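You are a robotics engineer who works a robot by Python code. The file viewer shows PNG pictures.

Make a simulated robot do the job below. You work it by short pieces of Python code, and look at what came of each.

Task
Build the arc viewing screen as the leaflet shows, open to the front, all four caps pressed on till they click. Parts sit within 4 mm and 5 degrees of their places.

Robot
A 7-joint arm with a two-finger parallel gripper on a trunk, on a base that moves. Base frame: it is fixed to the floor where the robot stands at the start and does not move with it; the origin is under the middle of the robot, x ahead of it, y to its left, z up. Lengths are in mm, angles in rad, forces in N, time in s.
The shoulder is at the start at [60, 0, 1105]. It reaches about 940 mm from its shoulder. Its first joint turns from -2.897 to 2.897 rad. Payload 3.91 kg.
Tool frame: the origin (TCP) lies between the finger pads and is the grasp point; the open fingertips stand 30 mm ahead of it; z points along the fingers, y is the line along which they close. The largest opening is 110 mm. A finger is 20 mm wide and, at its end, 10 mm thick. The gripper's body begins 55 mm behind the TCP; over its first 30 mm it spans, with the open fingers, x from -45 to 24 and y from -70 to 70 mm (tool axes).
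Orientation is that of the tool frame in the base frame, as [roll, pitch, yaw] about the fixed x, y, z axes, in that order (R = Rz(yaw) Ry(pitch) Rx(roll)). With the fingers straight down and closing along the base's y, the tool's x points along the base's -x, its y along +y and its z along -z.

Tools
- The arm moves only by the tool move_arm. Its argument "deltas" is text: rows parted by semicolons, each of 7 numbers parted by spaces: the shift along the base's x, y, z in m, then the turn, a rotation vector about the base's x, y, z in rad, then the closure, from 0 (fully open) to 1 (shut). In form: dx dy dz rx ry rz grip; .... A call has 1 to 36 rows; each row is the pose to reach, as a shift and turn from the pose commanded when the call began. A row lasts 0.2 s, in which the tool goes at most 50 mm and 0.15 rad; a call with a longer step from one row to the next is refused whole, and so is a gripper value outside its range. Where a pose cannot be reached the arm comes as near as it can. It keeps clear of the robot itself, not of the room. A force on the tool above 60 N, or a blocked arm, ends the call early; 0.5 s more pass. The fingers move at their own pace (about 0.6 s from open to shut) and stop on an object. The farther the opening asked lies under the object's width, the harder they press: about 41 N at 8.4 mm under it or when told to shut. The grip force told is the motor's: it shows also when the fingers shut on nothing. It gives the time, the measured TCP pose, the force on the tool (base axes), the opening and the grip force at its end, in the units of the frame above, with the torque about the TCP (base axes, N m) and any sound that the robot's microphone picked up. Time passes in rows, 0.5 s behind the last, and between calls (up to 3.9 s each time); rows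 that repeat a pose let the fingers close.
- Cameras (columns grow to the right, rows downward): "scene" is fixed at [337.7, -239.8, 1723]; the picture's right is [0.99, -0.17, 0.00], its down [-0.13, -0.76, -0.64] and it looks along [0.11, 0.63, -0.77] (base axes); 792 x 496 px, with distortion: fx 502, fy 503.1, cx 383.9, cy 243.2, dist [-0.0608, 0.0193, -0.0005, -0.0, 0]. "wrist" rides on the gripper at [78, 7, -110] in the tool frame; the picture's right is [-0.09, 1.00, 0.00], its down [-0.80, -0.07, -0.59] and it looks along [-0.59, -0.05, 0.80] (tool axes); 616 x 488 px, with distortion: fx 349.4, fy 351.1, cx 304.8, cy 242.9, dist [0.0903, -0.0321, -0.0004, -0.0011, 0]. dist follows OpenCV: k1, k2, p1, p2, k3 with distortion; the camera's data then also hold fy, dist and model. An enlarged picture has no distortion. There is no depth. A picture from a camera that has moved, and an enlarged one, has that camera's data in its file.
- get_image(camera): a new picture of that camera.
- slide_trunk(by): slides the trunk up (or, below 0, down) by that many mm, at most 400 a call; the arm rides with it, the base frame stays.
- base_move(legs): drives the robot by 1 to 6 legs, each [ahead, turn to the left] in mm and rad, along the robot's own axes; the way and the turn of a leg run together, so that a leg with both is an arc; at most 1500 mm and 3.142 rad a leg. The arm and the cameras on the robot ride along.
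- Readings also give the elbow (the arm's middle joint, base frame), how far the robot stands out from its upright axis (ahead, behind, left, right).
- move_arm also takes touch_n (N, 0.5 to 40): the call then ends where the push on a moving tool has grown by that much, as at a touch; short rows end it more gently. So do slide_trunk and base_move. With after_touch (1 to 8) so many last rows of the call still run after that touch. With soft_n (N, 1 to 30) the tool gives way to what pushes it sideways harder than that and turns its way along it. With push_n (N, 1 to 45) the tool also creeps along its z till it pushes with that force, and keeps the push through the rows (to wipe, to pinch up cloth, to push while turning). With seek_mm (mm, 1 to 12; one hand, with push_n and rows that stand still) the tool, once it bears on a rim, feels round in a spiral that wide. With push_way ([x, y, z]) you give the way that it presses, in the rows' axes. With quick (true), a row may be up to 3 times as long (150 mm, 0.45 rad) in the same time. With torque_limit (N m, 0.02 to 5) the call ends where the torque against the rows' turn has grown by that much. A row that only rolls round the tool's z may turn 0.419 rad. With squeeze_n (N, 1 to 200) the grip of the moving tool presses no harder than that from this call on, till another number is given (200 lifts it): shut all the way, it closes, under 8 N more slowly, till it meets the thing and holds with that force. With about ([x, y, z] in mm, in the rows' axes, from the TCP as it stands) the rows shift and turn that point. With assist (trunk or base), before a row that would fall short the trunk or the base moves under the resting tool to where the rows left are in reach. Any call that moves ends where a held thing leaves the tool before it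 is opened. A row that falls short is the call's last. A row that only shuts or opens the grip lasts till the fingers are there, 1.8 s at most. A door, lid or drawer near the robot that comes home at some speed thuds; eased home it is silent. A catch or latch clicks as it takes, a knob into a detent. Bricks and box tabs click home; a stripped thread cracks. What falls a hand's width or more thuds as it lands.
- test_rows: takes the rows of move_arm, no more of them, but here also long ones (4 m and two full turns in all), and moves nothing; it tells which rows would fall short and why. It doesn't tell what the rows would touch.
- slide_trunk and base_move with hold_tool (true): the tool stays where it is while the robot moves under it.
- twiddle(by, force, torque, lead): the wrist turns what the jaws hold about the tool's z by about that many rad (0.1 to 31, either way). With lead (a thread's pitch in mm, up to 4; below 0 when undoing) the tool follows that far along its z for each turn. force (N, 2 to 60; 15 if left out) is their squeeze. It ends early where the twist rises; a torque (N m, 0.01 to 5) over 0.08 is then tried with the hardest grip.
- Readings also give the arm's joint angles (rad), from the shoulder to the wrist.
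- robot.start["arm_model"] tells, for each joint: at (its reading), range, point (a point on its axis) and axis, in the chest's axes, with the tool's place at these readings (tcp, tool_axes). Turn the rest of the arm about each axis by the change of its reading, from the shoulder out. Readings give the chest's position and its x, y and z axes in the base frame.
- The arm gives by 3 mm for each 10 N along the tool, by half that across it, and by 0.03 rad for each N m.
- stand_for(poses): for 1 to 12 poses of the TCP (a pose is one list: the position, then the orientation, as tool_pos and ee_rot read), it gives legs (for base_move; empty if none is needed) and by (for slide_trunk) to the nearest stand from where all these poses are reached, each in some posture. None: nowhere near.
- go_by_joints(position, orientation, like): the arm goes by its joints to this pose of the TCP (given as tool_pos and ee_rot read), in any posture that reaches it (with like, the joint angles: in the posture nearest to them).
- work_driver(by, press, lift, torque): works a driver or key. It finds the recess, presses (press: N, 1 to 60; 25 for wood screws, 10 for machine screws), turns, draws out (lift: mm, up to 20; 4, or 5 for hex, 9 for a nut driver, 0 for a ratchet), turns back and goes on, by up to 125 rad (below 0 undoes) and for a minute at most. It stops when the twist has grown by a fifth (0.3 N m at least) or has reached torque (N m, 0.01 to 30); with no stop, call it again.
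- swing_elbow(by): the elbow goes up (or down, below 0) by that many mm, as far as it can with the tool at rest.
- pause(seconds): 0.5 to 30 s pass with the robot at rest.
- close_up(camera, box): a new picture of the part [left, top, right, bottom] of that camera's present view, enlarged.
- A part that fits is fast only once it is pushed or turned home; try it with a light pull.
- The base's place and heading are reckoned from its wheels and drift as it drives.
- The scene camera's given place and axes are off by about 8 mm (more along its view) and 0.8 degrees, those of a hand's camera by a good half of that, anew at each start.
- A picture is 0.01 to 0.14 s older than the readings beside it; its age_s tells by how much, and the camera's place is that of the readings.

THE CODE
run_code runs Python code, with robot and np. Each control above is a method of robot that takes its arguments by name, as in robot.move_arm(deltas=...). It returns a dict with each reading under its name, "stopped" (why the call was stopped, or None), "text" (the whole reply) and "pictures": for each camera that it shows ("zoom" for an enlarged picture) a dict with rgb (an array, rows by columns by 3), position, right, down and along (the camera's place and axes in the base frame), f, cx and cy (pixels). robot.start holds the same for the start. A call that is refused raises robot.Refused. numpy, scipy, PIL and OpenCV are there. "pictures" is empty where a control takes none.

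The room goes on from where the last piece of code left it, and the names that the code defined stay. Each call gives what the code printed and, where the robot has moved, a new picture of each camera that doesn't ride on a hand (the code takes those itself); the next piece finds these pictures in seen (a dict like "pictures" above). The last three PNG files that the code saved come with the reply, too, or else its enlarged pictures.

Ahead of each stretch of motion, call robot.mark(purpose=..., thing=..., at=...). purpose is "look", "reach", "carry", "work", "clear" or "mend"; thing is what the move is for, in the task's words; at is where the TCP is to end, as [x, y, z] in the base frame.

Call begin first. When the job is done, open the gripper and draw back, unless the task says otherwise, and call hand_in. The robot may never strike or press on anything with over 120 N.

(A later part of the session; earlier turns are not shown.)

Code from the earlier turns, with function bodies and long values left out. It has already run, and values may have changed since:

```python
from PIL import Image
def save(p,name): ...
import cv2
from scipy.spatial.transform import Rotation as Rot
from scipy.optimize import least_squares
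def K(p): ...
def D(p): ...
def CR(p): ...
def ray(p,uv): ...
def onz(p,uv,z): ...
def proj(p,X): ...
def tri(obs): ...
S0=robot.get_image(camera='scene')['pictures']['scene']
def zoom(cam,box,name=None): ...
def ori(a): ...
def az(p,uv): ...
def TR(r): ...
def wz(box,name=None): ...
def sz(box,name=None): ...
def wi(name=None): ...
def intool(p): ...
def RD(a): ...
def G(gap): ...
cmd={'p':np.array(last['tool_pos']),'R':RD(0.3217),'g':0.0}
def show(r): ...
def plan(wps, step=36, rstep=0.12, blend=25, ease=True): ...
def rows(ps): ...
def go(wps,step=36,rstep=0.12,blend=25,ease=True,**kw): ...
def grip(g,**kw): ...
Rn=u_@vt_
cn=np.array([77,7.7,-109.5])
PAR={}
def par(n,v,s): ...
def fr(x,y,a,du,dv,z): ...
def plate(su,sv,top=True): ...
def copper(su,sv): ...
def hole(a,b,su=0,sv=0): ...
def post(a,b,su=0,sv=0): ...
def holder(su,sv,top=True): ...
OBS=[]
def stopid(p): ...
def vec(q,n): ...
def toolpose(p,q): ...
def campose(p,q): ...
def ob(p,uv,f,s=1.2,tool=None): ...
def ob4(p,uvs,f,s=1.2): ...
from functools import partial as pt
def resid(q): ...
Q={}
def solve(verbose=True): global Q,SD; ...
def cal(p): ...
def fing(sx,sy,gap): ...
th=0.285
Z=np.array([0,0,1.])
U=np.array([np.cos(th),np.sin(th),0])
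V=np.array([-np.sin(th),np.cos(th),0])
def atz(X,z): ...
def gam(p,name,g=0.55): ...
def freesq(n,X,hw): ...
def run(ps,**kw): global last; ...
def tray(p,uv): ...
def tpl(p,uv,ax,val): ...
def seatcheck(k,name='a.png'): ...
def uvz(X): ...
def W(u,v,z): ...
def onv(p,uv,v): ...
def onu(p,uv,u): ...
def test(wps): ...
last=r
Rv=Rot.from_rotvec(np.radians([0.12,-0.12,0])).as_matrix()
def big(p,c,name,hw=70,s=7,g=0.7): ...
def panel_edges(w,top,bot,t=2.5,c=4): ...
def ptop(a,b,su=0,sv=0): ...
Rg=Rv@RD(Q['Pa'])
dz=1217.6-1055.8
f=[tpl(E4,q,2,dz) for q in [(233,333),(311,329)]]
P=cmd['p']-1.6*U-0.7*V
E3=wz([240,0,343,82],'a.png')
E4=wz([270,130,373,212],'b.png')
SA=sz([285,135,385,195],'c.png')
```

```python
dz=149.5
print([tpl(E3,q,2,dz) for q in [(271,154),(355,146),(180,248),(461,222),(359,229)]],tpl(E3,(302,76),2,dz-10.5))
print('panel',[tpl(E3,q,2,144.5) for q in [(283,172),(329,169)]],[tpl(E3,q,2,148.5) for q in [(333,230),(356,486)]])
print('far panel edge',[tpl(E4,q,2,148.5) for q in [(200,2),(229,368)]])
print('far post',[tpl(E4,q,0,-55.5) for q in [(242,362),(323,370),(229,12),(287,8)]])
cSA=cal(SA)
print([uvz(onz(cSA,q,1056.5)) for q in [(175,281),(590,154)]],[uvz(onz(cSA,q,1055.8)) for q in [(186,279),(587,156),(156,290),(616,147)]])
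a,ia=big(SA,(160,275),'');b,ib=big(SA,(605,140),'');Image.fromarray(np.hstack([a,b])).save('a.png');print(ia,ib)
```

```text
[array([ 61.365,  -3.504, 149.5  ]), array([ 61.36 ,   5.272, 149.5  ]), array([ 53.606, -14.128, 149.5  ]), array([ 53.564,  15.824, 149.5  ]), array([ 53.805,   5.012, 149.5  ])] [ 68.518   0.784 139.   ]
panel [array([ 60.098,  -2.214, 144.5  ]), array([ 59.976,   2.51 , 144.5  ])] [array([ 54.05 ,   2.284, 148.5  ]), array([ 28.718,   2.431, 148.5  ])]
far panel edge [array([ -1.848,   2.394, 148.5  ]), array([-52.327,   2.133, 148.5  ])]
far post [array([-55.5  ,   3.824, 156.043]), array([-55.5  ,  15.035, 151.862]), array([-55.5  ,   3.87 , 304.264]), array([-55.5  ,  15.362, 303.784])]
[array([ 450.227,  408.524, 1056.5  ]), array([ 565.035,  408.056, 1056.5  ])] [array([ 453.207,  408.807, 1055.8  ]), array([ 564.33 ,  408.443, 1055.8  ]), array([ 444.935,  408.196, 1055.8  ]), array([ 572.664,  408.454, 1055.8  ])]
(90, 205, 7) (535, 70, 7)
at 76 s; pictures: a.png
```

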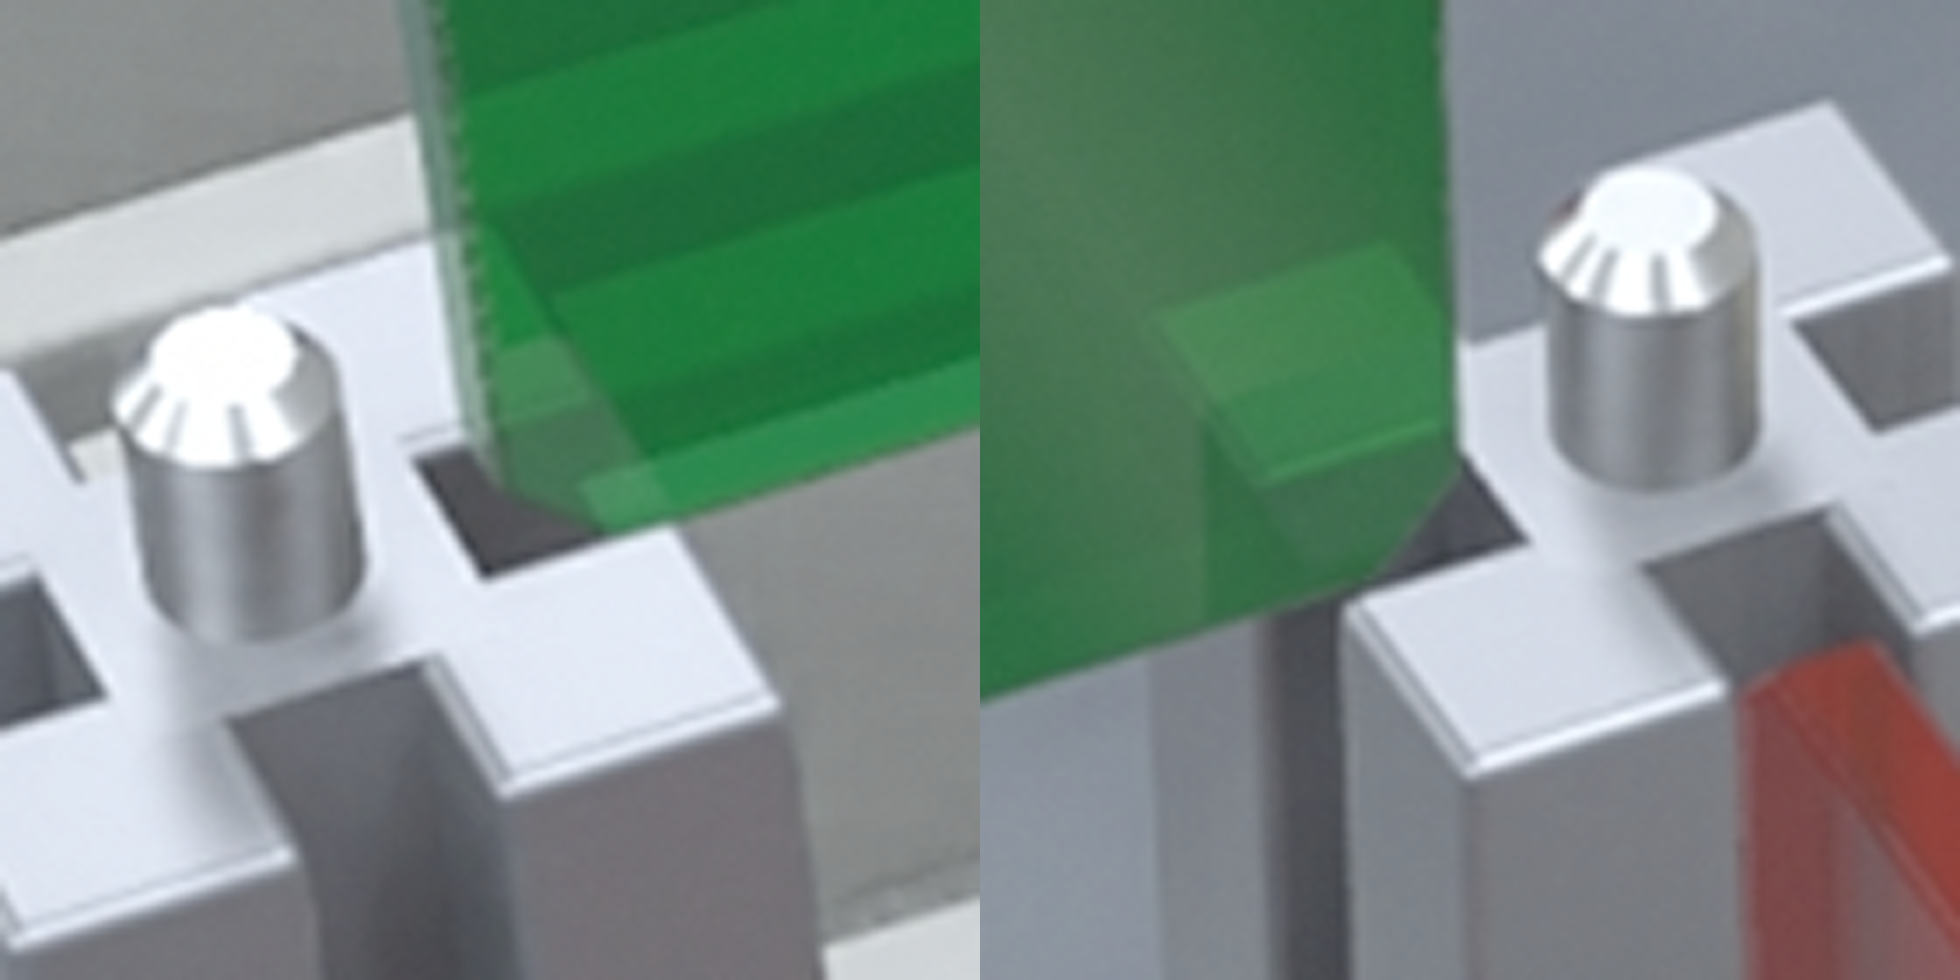

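```python
P=cmd['p']+0.8*V+0.2*U
ps=[(atz(P,1205),cmd['R'],1.0),(atz(P,1203),cmd['R'],1.0),(atz(P,1199),cmd['R'],1.0)]+[(atz(P,z),cmd['R'],1.0) for z in np.linspace(1192,1038,20)]
r=run(ps,touch_n=8)
E3=wz([240,0,343,82],'a.png');sz([280,120,440,280],'b.png')
```

```text
t 83.7 pos [370.3, 537.7, 1043.9] rot [-3.141, -0.002, -2.86] F [-0.2, 0.2, 1.5] T [-0.01, 0.03, -0.02] gap 4.3 gf 40.9 stopped: stopped in row 23: the force on the tool changed by as much as was asked; the commanded pose now lies on the row's line, as far along as the tool got
  | joints allow a turn about the tool's z of: [2.967, -4.538]
  | stopped in row 23: the force on the tool changed by as much as was asked; the commanded pose now lies on the row's line, as far along as the tool got
  cmd [ 370.958  538.697 1043.9  ] rot err deg [-0.184  0.221 -0.103]
at 84 s; pictures: scene, a.png, b.png
```

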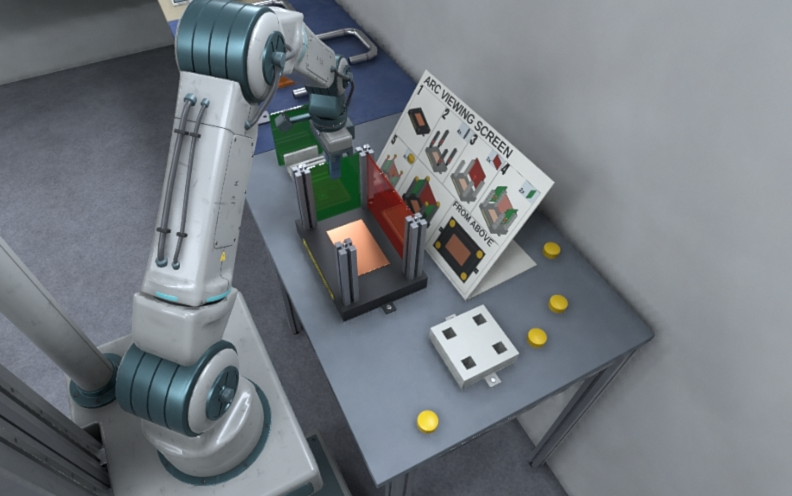

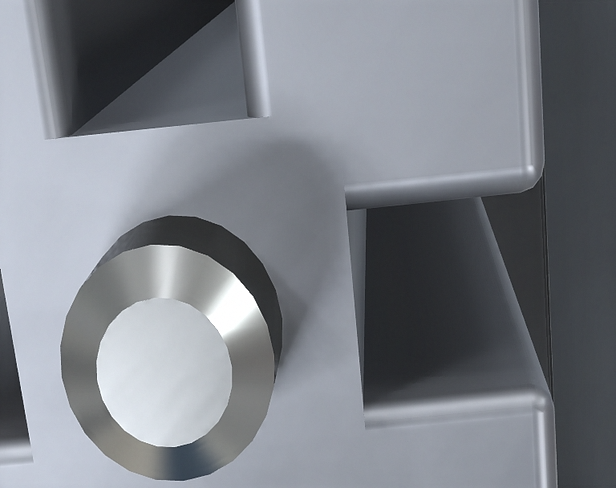

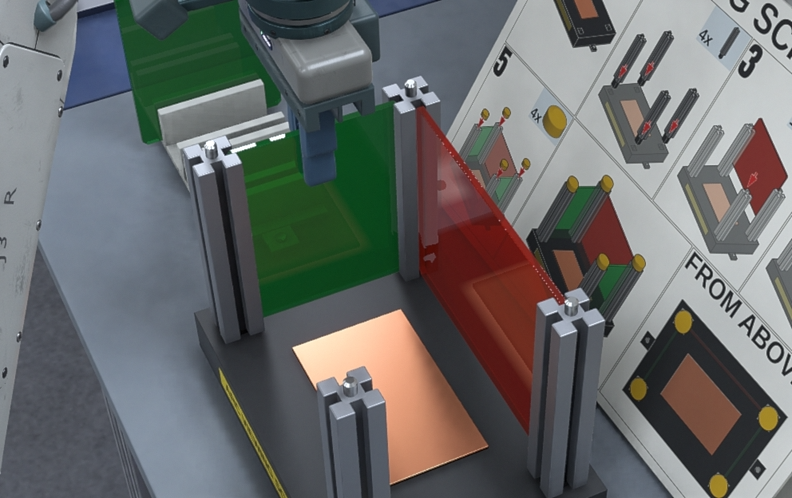

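```python
HR=(hole(1,-1)(Q)+hole(-1,-1)(Q))/2
X=W(507.3,661.5,1014)
sh=np.array(last['chest position'])+60*np.array([np.cos(.32),np.sin(.32),0])
for t in (10,15,20,25):
    Rt=Rot.from_rotvec(-np.radians(t)*V).as_matrix()@Rg
    print(t,[np.linalg.norm(atz(X,z)-205*Rt[:,2]-sh) for z in (1014,1065,1090)])
    test([(atz(P,1125),),(W(500,661.5,1085),Rt),(X,),(atz(X,1068),),(W(508,520,1242),),(atz(HR,1244),),(atz(HR,1044),)])
```

```text
10 [np.float64(732.8069637578666), np.float64(738.2218161630635), np.float64(742.1428834996829)]
would fall short: row 2, 4 (row 2: the arm is stretched; short by 6.0 mm and 0.0 rad; another posture of the arm reaches the last pose; with assist the robot looks for a place from which the rows are in reach)
15 [np.float64(724.9983185921003), np.float64(730.1975884228577), np.float64(734.0281467261298)]
every row is in reach
20 [np.float64(717.6222784195402), np.float64(722.4919622970214), np.float64(726.1765158701597)]
every row is in reach
25 [np.float64(710.7492854884003), np.float64(715.1747998916873), np.float64(718.657325194644)]
every row is in reach
at 84 s; pictures: scene
```

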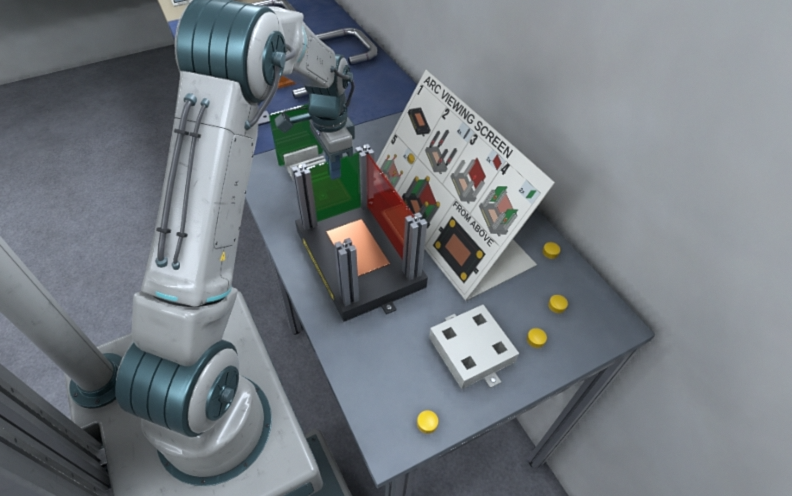

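```python
robot.mark(purpose='clear',thing='green panel',at=list(atz(P,1115)))
grip(G(26))
Rt=Rot.from_rotvec(-np.radians(22)*V).as_matrix()@Rv@RD(Q['Pa']-0.002)
robot.mark(purpose='reach',thing='green panel',at=list(X))
r=go([(atz(P,1122),),(W(502,661.5,1088),Rt),(X,)],step=28,blend=24)
print(r['joint angles'])
W13=wi('a.png');E2=wz([225,170,385,330],'b.png');SA=sz([245,75,345,175],'c.png')
```

```text
t 84.3 pos [370.2, 538.0, 1043.6] rot [-3.139, -0.002, -2.86] F [-0.3, 0.9, -0.3] T [-0.01, 0.03, 0.0] gap 25.7 gf 0.0 stopped: None
  | mean force: [0.11, 0.02, 0.18]
  | joints allow a turn about the tool's z of: [2.967, -4.538]
  cmd [ 370.958  538.697 1043.9  ] rot err deg [-0.294  0.189 -0.103]
t 88.0 pos [301.7, 779.2, 1011.5] rot [-3.14, 0.384, -2.857] F [-0.1, 0.5, -0.3] T [0.0, -0.04, 0.01] gap 25.7 gf 0.0 stopped: None
  | joints allow a turn about the tool's z of: [1.92, -4.363]
  cmd [ 300.851  777.447 1014.   ] rot err deg [-0.187  0.099 -0.109]
[-1.147, 1.203, -0.063, 0.654, -0.323, 1.148, 1.278]
at 88 s; pictures: scene, a.png, b.png, c.png
```

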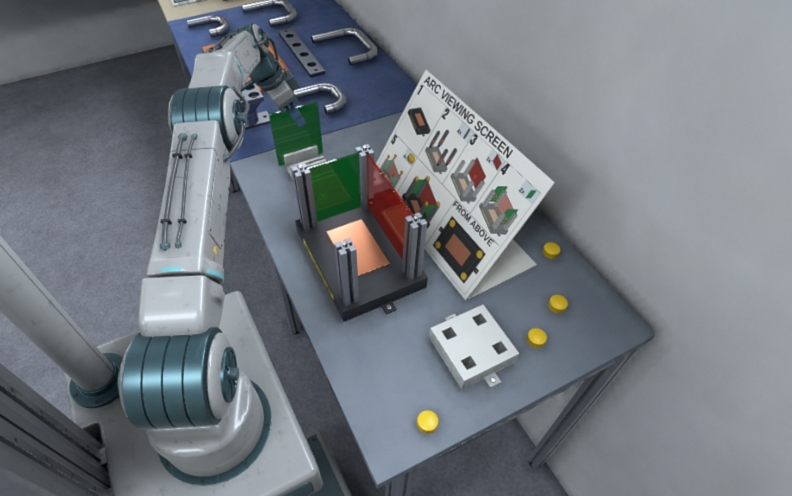

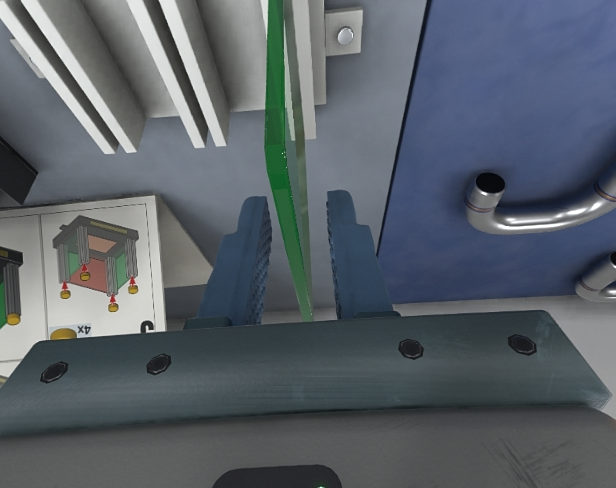

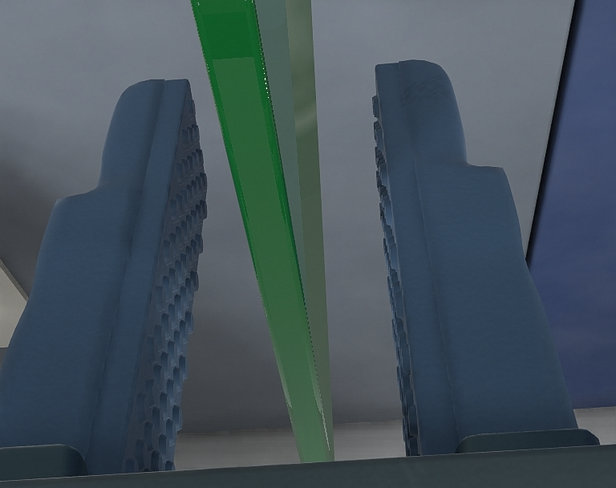

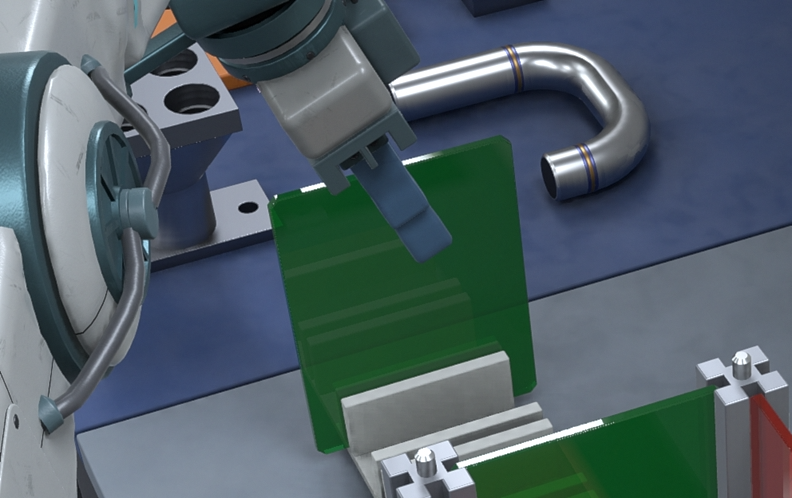

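```python
def lpl(p,uv,ax,val,R=None):
    # point relative to the TCP in (u,v,z)
    R=cmd['R'] if R is None else R
    o,d=tray(p,uv);o=uvz(R@o);d=uvz(R@d);return o+d*(val-o[ax])/d[ax]
Rl=Rot.from_rotvec(-np.radians(22)*V).as_matrix()@RD(th)
es=[lpl(E2,q,2,12,Rl) for q in [(191,5),(255,5),(301,460),(329,460)]];print(es)
ey=np.mean([e[1] for e in es]);assert abs(ey)<3;X=X+0.75*ey*V
r=run([(X,cmd['R'],G(18)),(X,cmd['R'],1.0)])
assert 2<r['finger_gap']<7
robot.mark(purpose='carry',thing='green panel',at=list(atz(HR,1043)))
H=HR-0.3*U+0.5*V
r=go([(atz(X,1078),),(W(508,505,1242),),(atz(H,1244),),(atz(H,1212),)],step=30,blend=20)
print(r['joint angles'])
W14=wi('a.png');E3=wz([240,0,360,95],'b.png');SA=sz([325,195,440,265],'c.png')
```

```text
[array([-57.627,  -2.11 ,  12.   ]), array([-57.092,   2.704,  12.   ]), array([43.433, -1.739, 12.   ]), array([44.179,  2.576, 12.   ])]
t 89.0 pos [302.0, 779.4, 1011.7] rot [-3.14, 0.384, -2.857] F [0.0, 1.0, 0.6] T [0.02, -0.02, -0.03] gap 4.4 gf 40.8 stopped: None
  | joints allow a turn about the tool's z of: [1.92, -4.363]
  cmd [ 300.775  777.705 1014.   ] rot err deg [-0.187  0.099 -0.109]
t 94.0 pos [432.1, 328.8, 1211.4] rot [-3.14, 0.384, -2.857] F [0.6, -0.2, -0.8] T [0.01, -0.02, -0.04] gap 4.4 gf 41.5 stopped: None
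  | joints allow a turn about the tool's z of: [2.094, -3.84]
  cmd [ 434.301  328.274 1212.   ] rot err deg [-0.187  0.099 -0.109]
[-0.777, -0.056, -0.22, 2.15, -0.33, 0.749, 0.801]
at 94 s; pictures: scene, a.png, b.png, c.png
```

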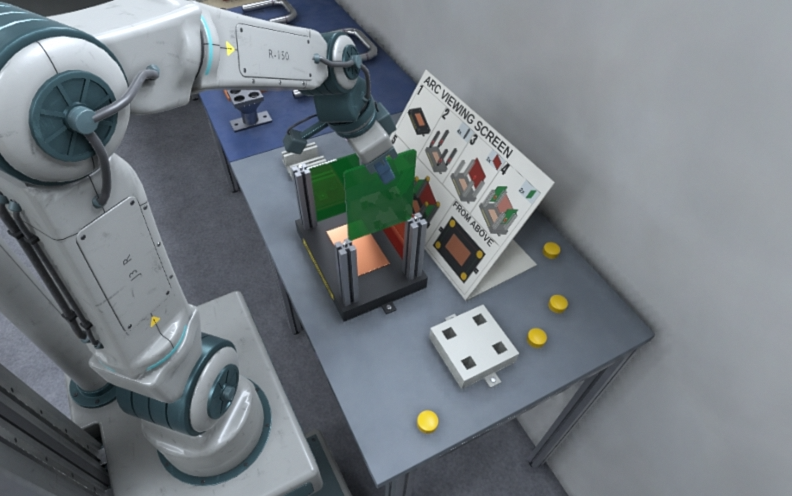

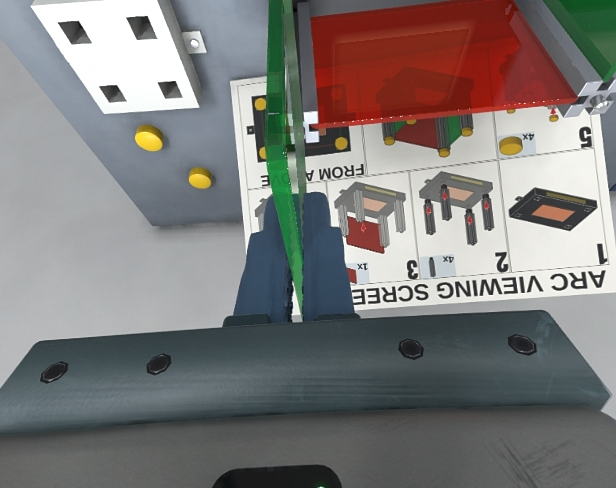

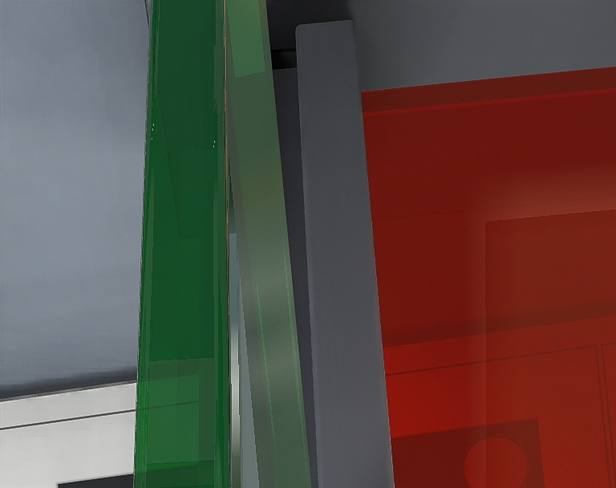

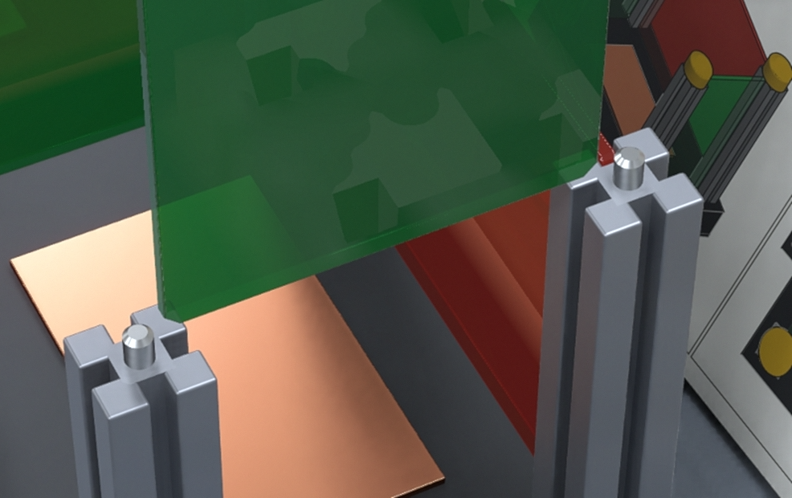

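```python
E4=wz([255,80,358,162],'a.png');E5=wz([530,55,616,130],'b.png');E6=wz([110,110,250,235],'c.png')
```

```text
at 94 s; pictures: a.png, b.png, c.png
```

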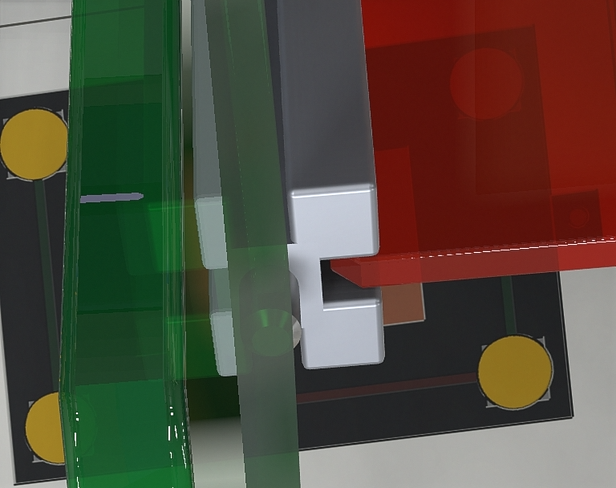

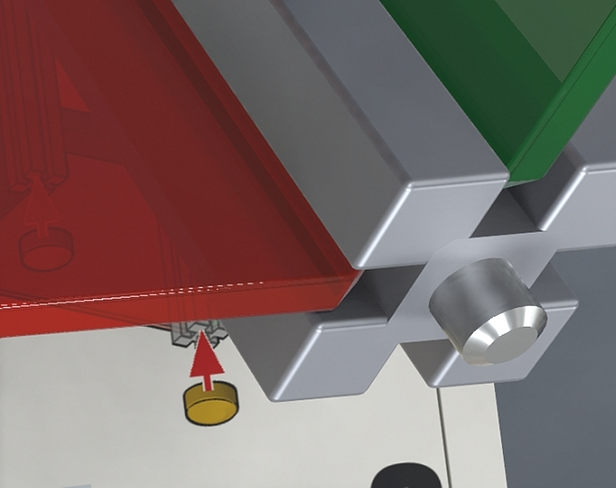

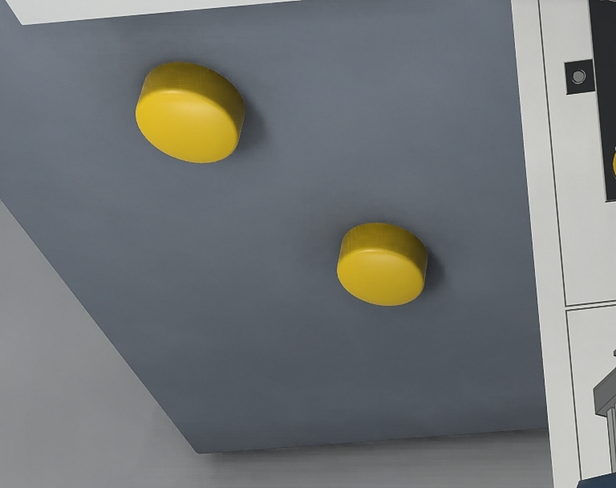

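```python
ob4(E4,[(195,199),(376,185),(385,364),None],pt(ptop,1,-1),2)
ob(E5,(408,183),ptop(1,1,-1,-1),4);ob(E5,(272,402),ptop(1,1,1,-1),4);ob(E5,(513,344),ptop(1,1),4)
ob(E3,(353,19),lambda q:fr(q['Px'],q['Py'],q['Pa'],q['hx']-14.9,-q['hy']+14.9,q['Pz']),1.5);ob(E6,(21,25),holder(1,-1),2)
ob4(SA,[(108,419),(64,337),None,(217,379)],pt(ptop,-1,-1),2);ob4(SA,[(605,238),None,(650,126),(703,198)],pt(ptop,1,-1),2)
solve(False)
t,R=toolpose(E4,Q);print(uvz(t),np.degrees(uvz(Rot.from_matrix(R@(Rot.from_rotvec(-np.radians(22)*V).as_matrix()@RD(Q['Pa'])).T).as_rotvec())))
cE3,cE4,cSA=cal(E3),cal(E4),cal(SA)
for zb in (1064,1065.5,1067):
    print(zb,'wrist +v face',[uvz(onz(cE3,q,zb)) for q in [(266,2),(310,486)]],uvz(onz(cE4,(281,190),zb)))
    print('   scene -v face',[uvz(onz(cSA,q,zb)) for q in [(177,323),(583,176)]],[uvz(onz(cSA,q,zb+4)) for q in [(163,317),(598,162)]])
print('post',[uvz(onz(cE4,q,1055.8)) for q in [(195,199),(376,185),(290,190)]],uvz(onz(cSA,(138,333),1066.3)),uvz(onz(cSA,(630,154),1066.3)))
print(uvz(hole(-1,-1)(Q)),uvz(hole(1,-1)(Q)))
```

```text
rms 1.1831982486095585 worst [((195, 199), array([-16.4,   2.7])), ((376, 185), array([ 6.7, -0.4])), ((385, 364), array([ 5.9, -1.9])), ((353, 19), array([4.3, 0.3])), ((259, 118), array([-3.4,  0.1]))]
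[ 505.7    191.066 1212.955] [ 0.243 -0.08   0.067]
1064 wrist +v face [array([ 485.179,  194.315, 1064.   ]), array([ 545.347,  194.18 , 1064.   ])] [ 557.441  194.273 1064.   ]
   scene -v face [array([ 450.079,  192.955, 1064.   ]), array([ 565.642,  192.594, 1064.   ])] [array([ 446.499,  193.092, 1068.   ]), array([ 569.569,  192.063, 1068.   ])]
1065.5 wrist +v face [array([ 484.514,  194.349, 1065.5  ]), array([ 544.268,  194.215, 1065.5  ])] [ 556.28   194.307 1065.5  ]
   scene -v face [array([ 449.612,  191.755, 1065.5  ]), array([ 564.913,  191.395, 1065.5  ])] [array([ 446.039,  191.885, 1069.5  ]), array([ 568.827,  190.858, 1069.5  ])]
1067 wrist +v face [array([ 483.848,  194.383, 1067.   ]), array([ 543.19,  194.25, 1067.  ])] [ 555.118  194.342 1067.   ]
   scene -v face [array([ 449.146,  190.556, 1067.   ]), array([ 564.184,  190.197, 1067.   ])] [array([ 445.578,  190.678, 1071.   ]), array([ 568.084,  189.653, 1071.   ])]
post [array([ 564.01 ,  183.001, 1055.8  ]), array([ 564.296,  206.241, 1055.8  ]), array([ 563.91 ,  195.232, 1055.8  ])] [ 439.295  192.384 1066.3  ] [ 579.301  192.278 1066.3  ]
[439.555 193.208 895.596] [579.484 193.335 895.596]
at 94 s; pictures: none, as the robot has not moved
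```

```python
OBS[:]=[o for o in OBS if o[5]!=(195,199)]
solve(False)
t,R=toolpose(E4,Q);print(uvz(t),np.degrees(uvz(Rot.from_matrix(R@(Rot.from_rotvec(-np.radians(22)*V).as_matrix()@RD(Q['Pa'])).T).as_rotvec())))
cE3,cE4,cSA=cal(E3),cal(E4),cal(SA)
for zb in (1065.5,1067):
    print(zb,'wrist +v face',[uvz(onz(cE3,q,zb)) for q in [(266,2),(310,486)]],uvz(onz(cE4,(281,190),zb)))
    print('   scene -v face',[uvz(onz(cSA,q,zb)) for q in [(177,323),(583,176)]],[uvz(onz(cSA,q,zb+4)) for q in [(163,317),(598,162)]])
print('post',[uvz(onz(cE4,q,1055.8)) for q in [(376,185),(290,190)]],uvz(onz(cSA,(138,333),1066.3)),uvz(onz(cSA,(630,154),1066.3)))
print(uvz(hole(-1,-1)(Q)),uvz(hole(1,-1)(Q)),uvz(cmd['p']))
```

```text
rms 0.6907885145605231 worst [((259, 118), array([-3.4, -0.2])), ((304, 458), array([-3.3,  0.6])), ((468, 30), array([-3. ,  0.6])), ((305, 430), array([2.9, 0.6])), ((433, 148), array([ 2.7, -0.9]))]
[ 506.758  193.331 1211.877] [ 0.098 -0.039 -0.119]
1065.5 wrist +v face [array([ 485.106,  196.02 , 1065.5  ]), array([ 544.493,  195.743, 1065.5  ])] [ 556.428  195.806 1065.5  ]
   scene -v face [array([ 449.612,  191.188, 1065.5  ]), array([ 565.034,  191.009, 1065.5  ])] [array([ 446.034,  191.314, 1069.5  ]), array([ 568.954,  190.479, 1069.5  ])]
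1067 wrist +v face [array([ 484.442,  196.063, 1067.   ]), array([ 543.416,  195.789, 1067.   ])] [ 555.268  195.851 1067.   ]
   scene -v face [array([ 449.146,  189.987, 1067.   ]), array([ 564.306,  189.809, 1067.   ])] [array([ 445.574,  190.106, 1071.   ]), array([ 568.212,  189.273, 1071.   ])]
post [array([ 564.41 ,  207.598, 1055.8  ]), array([ 564.046,  196.654, 1055.8  ])] [ 439.283  191.802 1066.3  ] [ 579.438  191.916 1066.3  ]
[439.518 192.414 895.912] [579.482 192.724 895.912] [ 509.078  192.925 1212.   ]
at 94 s; pictures: none, as the robot has not moved
```

```python
P=cmd['p']+1.5*U-0.6*V
ps=[(atz(P,z),cmd['R'],1.0) for z in [1209,1205,1201,1196]+list(np.linspace(1189,1035,20))]
r=run(ps,touch_n=8)
E4=wz([255,80,358,162],'a.png');sz([280,120,460,320],'b.png')
```

```text
t 101.8 pos [435.6, 327.9, 1042.4] rot [-3.14, 0.384, -2.857] F [-0.8, 0.1, 2.0] T [-0.03, -0.02, -0.08] gap 4.4 gf 41.4 stopped: stopped in row 24: the force on the tool changed by as much as was asked; the commanded pose now lies on the row's line, as far along as the tool got
  | joints allow a turn about the tool's z of: [3.665, -4.712]
  | stopped in row 24: the force on the tool changed by as much as was asked; the commanded pose now lies on the row's line, as far along as the tool got
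  cmd [ 435.909  328.12  1042.4  ] rot err deg [-0.187  0.099 -0.109]
at 102 s; pictures: scene, a.png, b.png
```

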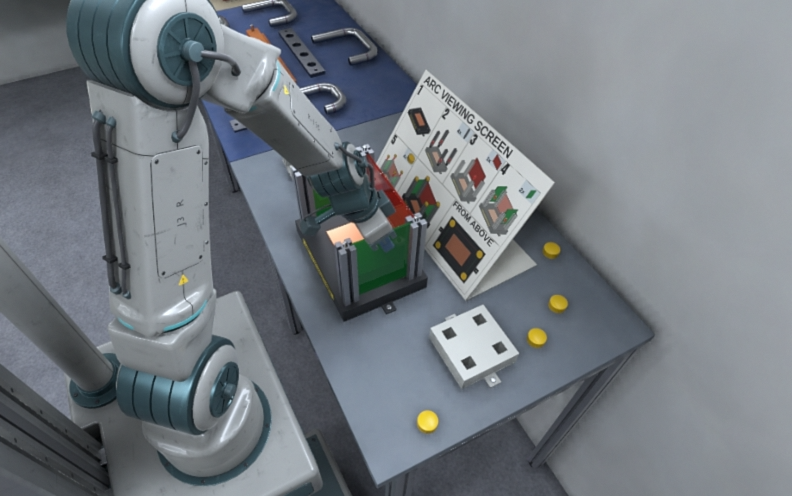

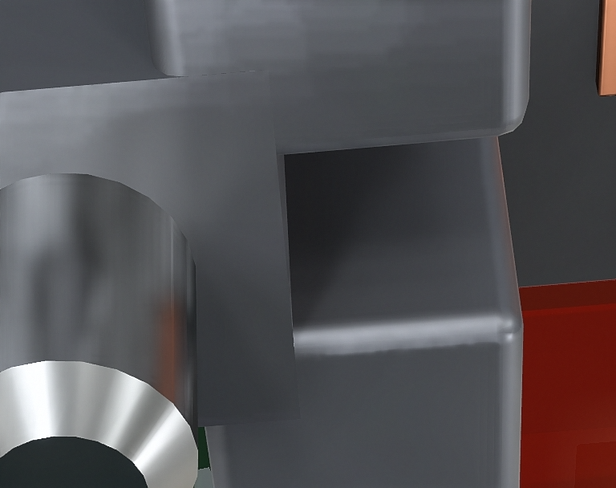

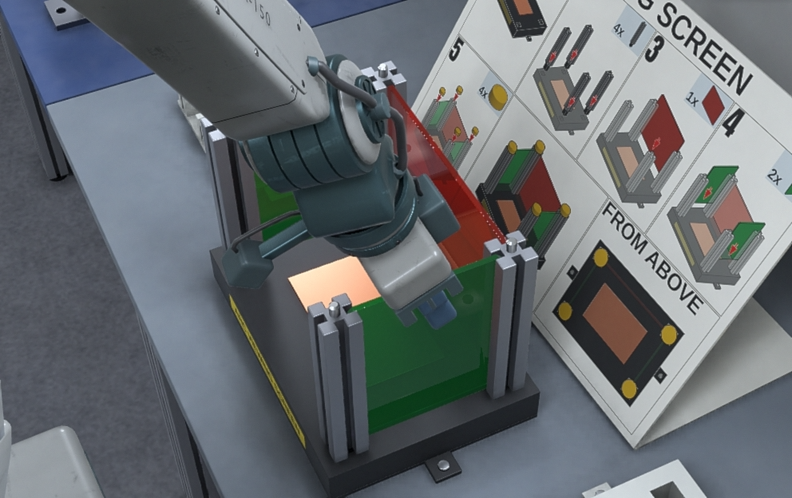

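```python
def ymask(p):
    hsv=cv2.cvtColor(p['rgb'],cv2.COLOR_RGB2HSV);a=p['rgb'].astype(int)
    return ((hsv[...,0]>15)&(hsv[...,0]<38)&(hsv[...,1]>70)&(a[...,0]-a[...,2]>22)).astype(np.uint8)
def contour(p,near):
    cs,_=cv2.findContours(ymask(p),cv2.RETR_EXTERNAL,cv2.CHAIN_APPROX_NONE);cs=[c[:,0,:].astype(float) for c in cs if len(c)>80]
    return min(cs,key=lambda c:np.linalg.norm(c.mean(0)-near))
ang=np.linspace(0,2*np.pi,120,endpoint=False);dirs=np.c_[np.cos(ang[::3]),np.sin(ang[::3])]
def cyl(c,r,h,R=np.eye(3)):
    ring=lambda r,z:np.c_[r*np.cos(ang),r*np.sin(ang),np.full(len(ang),z)]
    return c+np.vstack([ring(r-.6,0),ring(r,.8),ring(r,h-.8),ring(r-.6,h)])@R.T
zt=Q['zt'];CAP={};CP={};ims=[]
for n,uv in dict(A=(428,421),B=(537,337),C=(558,302),D=(551,249)).items():
    p=sz([uv[0]-32,uv[1]-20,uv[0]+32,uv[1]+20]);CP[n]=p;views=[(cal(p),contour(p,(396,249)))]
    if n in 'BC': views.append((cal(E6),contour(E6,(190,112) if n=='B' else (382,265))))
    x0=onz(cal(S0),uv,zt+8)
    f=lambda x:np.concatenate([((proj(c,cyl(np.array([x[0],x[1],zt]),x[2],x[3]))@dirs.T).max(0)-(k@dirs.T).max(0)) for c,k in views])
    s=least_squares(f,[x0[0],x0[1],16,15]);CAP[n]=np.array([s.x[0],s.x[1],zt]);print(n,uvz(CAP[n]),s.x[2:],np.sqrt((s.fun**2).mean()))
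    ims.append(p['rgb'][120:380,260:530])
Image.fromarray(np.hstack(ims)).save('a.png')
cW=cal(W14);print('leaflet corner',uvz(tri([(cal(S0),(465,299)),(cW,(230,81))])[0]))
for q in [(238,160),(245,235)]:
    o,d=ray(cW,q);print([uvz(o+d*(u-o@U)/(d@U)) for u in (720,760,800)])
```

```text
A [462.717 -84.826 860.162] [17.874 16.041] 0.5245141618920334
B [734.453 -35.478 860.162] [18.116 14.897] 1.2019618387358622
C [822.775   8.711 860.162] [18.07  15.309] 1.0392679287226343
D [900.656 128.047 860.162] [17.837 16.253] 0.30115886229708244
leaflet corner [656.792 103.41  867.665]
[array([720.   , 101.745, 938.12 ]), array([760.   ,  89.573, 896.58 ]), array([800.   ,  77.402, 855.041])]
[array([ 720.   ,  117.172, 1057.652]), array([ 760.   ,  106.868, 1030.582]), array([ 800.   ,   96.564, 1003.512])]
at 102 s; pictures: a.png
```

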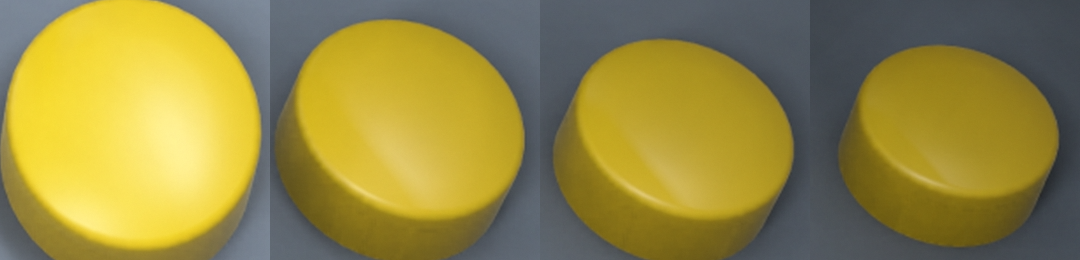

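```python
robot.mark(purpose='clear',thing='green panel',at=list(atz(P,1115)))
grip(G(26))
X=atz(CAP['A'],895.5)
robot.mark(purpose='reach',thing='cap',at=list(X))
r=go([(atz(P,1122),),(W(495,90,1118),),(atz(X,990),Rg,G(56)),(X,)],step=34,blend=35)
print(r['joint angles'],r['chest position'])
W15=wi('a.png');E2=wz([215,125,385,260],'b.png');SA=sz([388,385,468,445],'c.png')
```

```text
t 102.4 pos [435.5, 326.8, 1043.9] rot [-3.14, 0.384, -2.857] F [0.2, 0.2, -0.7] T [0.0, 0.03, -0.01] gap 25.3 gf 0.0 stopped: None
  | mean force: [-0.31, 0.64, 0.33]
  | joints allow a turn about the tool's z of: [3.665, -4.712]
  cmd [ 435.909  328.12  1042.4  ] rot err deg [-0.187  0.099 -0.109]
t 106.2 pos [467.2, 49.2, 897.4] rot [-3.138, -0.001, -2.857] F [0.3, -1.1, 0.5] T [-0.03, -0.01, -0.04] gap 56.5 gf 0.0 stopped: None
  | joints allow a turn about the tool's z of: [4.538, -4.014]
  cmd [467.901  48.692 895.5  ] rot err deg [-0.333  0.117 -0.16 ]
[0.23, 0.637, -0.093, 2.405, 0.483, 0.117, -0.749] [83.1, 28.2, 1163.3]
at 106 s; pictures: scene, a.png, b.png, c.png
```

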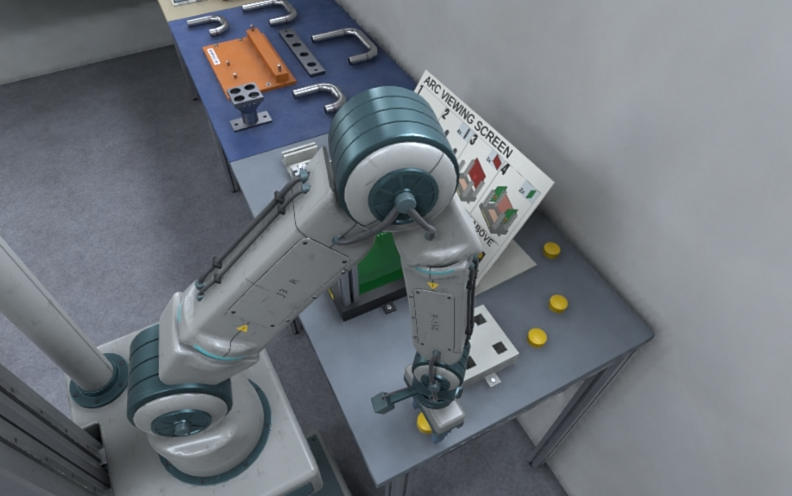

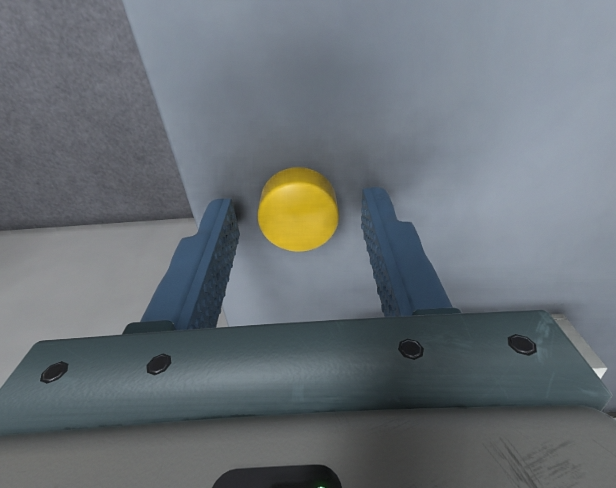

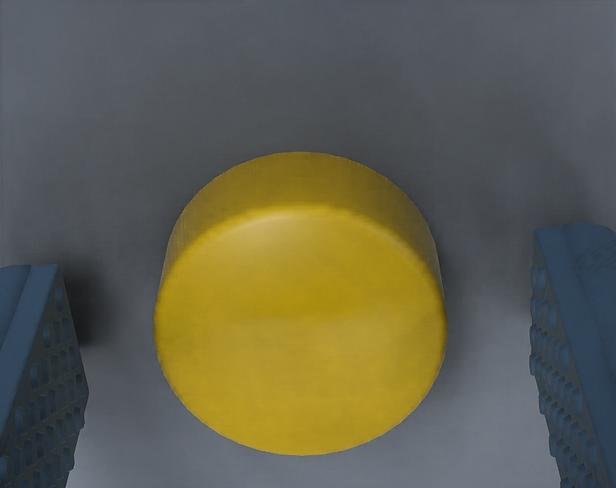

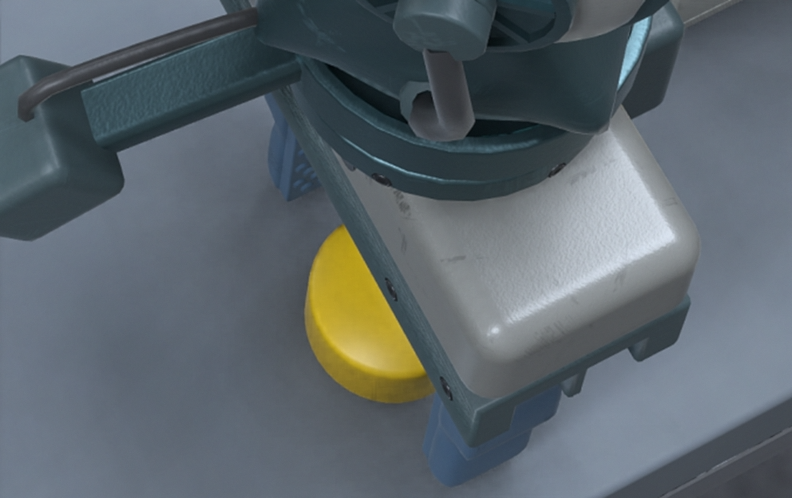

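```python
def relcam(p,R):
    d=dict(p);M=np.array([U,V,Z])@R;d['position']=M@(cn+vec(Q,'wc'));d['right'],d['down'],d['along']=(M@Rot.from_rotvec(vec(Q,'wr')).as_matrix()@Rn).T;return d
def capfit(p,R,near=(305,300),z=None,sel=None):
    c=relcam(p,R);k=contour(p,near);dd=dirs if sel is None else dirs[sel]
    f=lambda x:(proj(c,cyl(np.array([x[0],x[1],x[2] if z is None else z]),18,16))@dd.T).max(0)-(k@dd.T).max(0)
    s=least_squares(f,[0,0,-35.],loss='soft_l1');return np.array([s.x[0],s.x[1],s.x[2] if z is None else z]),np.sqrt((s.fun**2).mean())
print(capfit(E2,RD(th)),capfit(E2,RD(th),z=-37),stopid(E2)[1])
for n in PAR: Q.setdefault(n,PAR[n][0])
```

```text
(array([ -0.269,  -0.098, -39.338]), np.float64(0.49671453411178873)) (array([ -1.43 ,   0.027, -37.   ]), np.float64(2.7173283292168415)) [467.71   49.051 897.296]
at 106 s; pictures: none, as the robot has not moved
```

```python
X=X-4.2*Z-0.4*U
r=run([(X,cmd['R'],G(50)),(X,cmd['R'],1.0)])
assert 33<r['finger_gap']<37
E2=wz([215,125,385,260]);sel=np.abs(dirs[:,0])<0.93;ce,er=capfit(E2,RD(th),sel=sel);print(ce,er)
k=(-1,1);T=hole(*k)(Q);H=T-ce[0]*U-ce[1]*V;zs=1055.8-ce[2]
robot.mark(purpose='carry',thing='cap',at=list(atz(H,zs)))
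r=go([(atz(X,985),),(W(452,60,1140),),(atz(H,1142),),(atz(H,zs+19),)],step=34,blend=32)
W16=wi('a.png');E3=wz([215,125,385,260],'b.png');c=proj(cal(S0),atz(T,1066))[0];SA=sz([c[0]-30,c[1]-24,c[0]+30,c[1]+20],'c.png')
```

```text
t 107.3 pos [468.2, 49.1, 894.8] rot [-3.138, -0.001, -2.857] F [-0.4, 0.8, 6.0] T [0.01, 0.06, -0.03] gap 34.4 gf 41.0 stopped: None
  | joints allow a turn about the tool's z of: [4.538, -4.014]
  cmd [467.518  48.58  891.3  ] rot err deg [-0.333  0.117 -0.16 ]
[  0.077   0.022 -36.57 ] 0.6019329810407178
t 112.2 pos [304.7, 519.8, 1112.2] rot [-3.138, -0.001, -2.857] F [-0.5, -1.0, 0.6] T [-0.05, 0.02, -0.01] gap 34.4 gf 40.9 stopped: None
  | joints allow a turn about the tool's z of: [2.967, -4.887]
  cmd [ 305.266  519.284 1111.37 ] rot err deg [-0.333  0.117 -0.16 ]
at 112 s; pictures: scene, a.png, b.png, c.png
```

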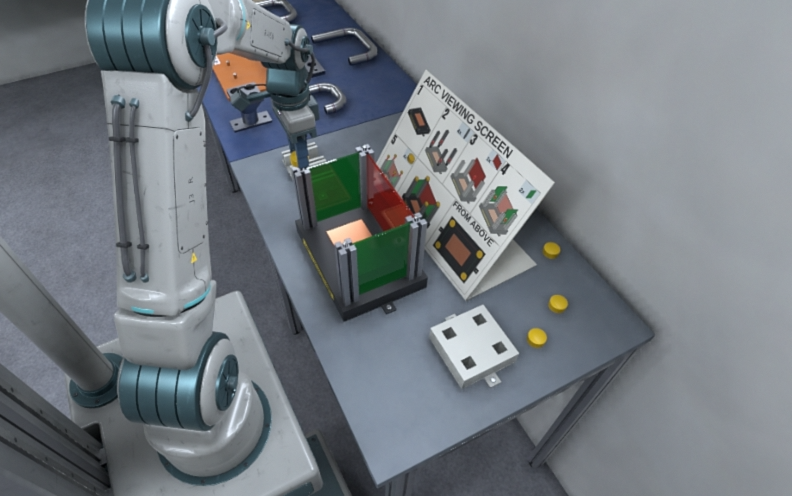

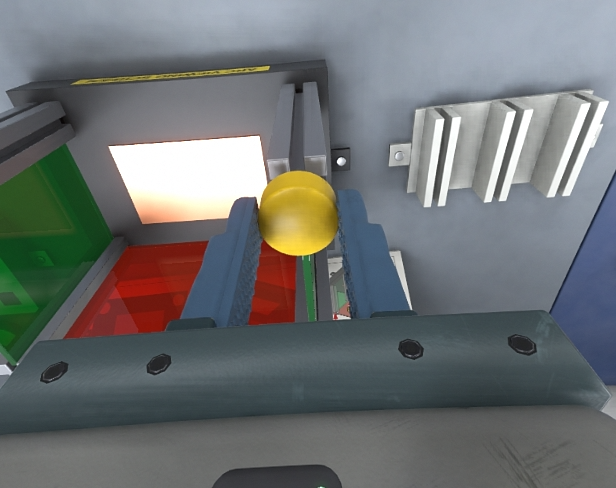

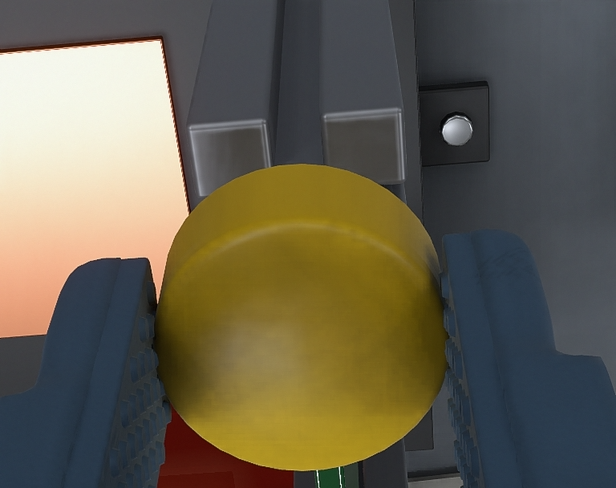

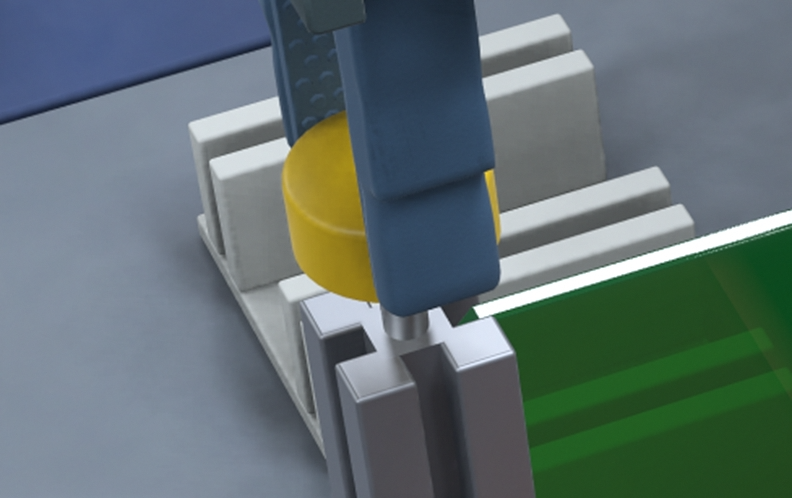

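```python
def capoff(E3,SA,k,corners,R,ssel,near=(396,230),extra=None,wnear=(305,300)):
    # unknown: TCP (u,v,z) and cap bottom centre relative to the TCP
    cw=relcam(E3,R);cs=cal(SA);kw_=contour(E3,wnear);m=ymask(SA);pts=np.argwhere(cv2.morphologyEx(m,cv2.MORPH_OPEN,np.ones((3,3))))[:,::-1].astype(float)
    pts=pts[np.linalg.norm(pts-near,axis=1)<170];dw=dirs[np.abs(dirs[:,0])<0.93];ds=dirs[ssel]
    def f(x):
        t=x[:3];c=x[3:6]
        a=(proj(cw,cyl(c,x[6],x[7]))@dw.T).max(0)-(kw_@dw.T).max(0)
        b=((proj(cs,cyl(W(*(t+c)),x[6],x[7]))@ds.T).max(0)-(pts@ds.T).max(0))/2.5 if len(ds) else []
        e=np.concatenate([proj(cw,uvz(ptop(*k,*sg)(Q))-t)[0]-uv for sg,uv in corners.items()])
        return np.r_[a/2,b,e,(t-uvz(stopid(E3)[1]))/1.2,(x[6]-17.9)/.15,(x[7]-16)/.3]
    s=least_squares(f,np.r_[uvz(cmd['p']),0,0,-36,18,16]);x=s.x
    for n in PAR: Q.setdefault(n,PAR[n][0])
    d=x[:3]+x[3:6]-uvz(atz(hole(*k)(Q),Q['pz']+Q['Pz']-Q['Hz']));print('tcp',x[:3],'cap rel',x[3:],'offset',d,'rms',np.sqrt((s.fun**2).mean()));return d
deg=np.degrees(ang[::3])
d=capoff(E3,SA,k,{(-1,-1):(189,124),(-1,1):(402,108)},RD(th),((deg>105)&(deg<245))|(deg<1))
```

```text
tcp [ 439.458  412.21  1112.453] cap rel [  0.099   0.051 -36.651  18.007  16.147] offset [ 0.528 -0.271 20.313] rms 0.46708815682617455
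at 112 s; pictures: none, as the robot has not moved
```

```python
P=cmd['p']-0.7*(d[0]*U+d[1]*V);zs=cmd['p'][2]-d[2];print(zs)
r=go([(atz(P,zs+15),),(atz(P,zs-3),)],step=2.5,blend=1,touch_n=5)
E3=wz([215,125,385,260],'b.png');SA=sz([c[0]-30,c[1]-24,c[0]+30,c[1]+20],'c.png');E4=wz([235,50,355,145],'a.png')
```

```text
1091.0567857052429
t 114.9 pos [305.7, 519.6, 1092.2] rot [-3.138, -0.001, -2.857] F [-1.1, 0.7, 2.1] T [-0.06, 0.01, 0.01] gap 34.4 gf 40.8 stopped: stopped in row 11: the force on the tool changed by as much as was asked; the commanded pose now lies on the row's line, as far along as the tool got
  | joints allow a turn about the tool's z of: [2.967, -4.887]
  | heard: snap
  | stopped in row 11: the force on the tool changed by as much as was asked; the commanded pose now lies on the row's line, as far along as the tool got
  cmd [ 304.858  519.362 1092.2  ] rot err deg [-0.333  0.117 -0.16 ]
at 115 s; pictures: scene, b.png, c.png, a.png
```

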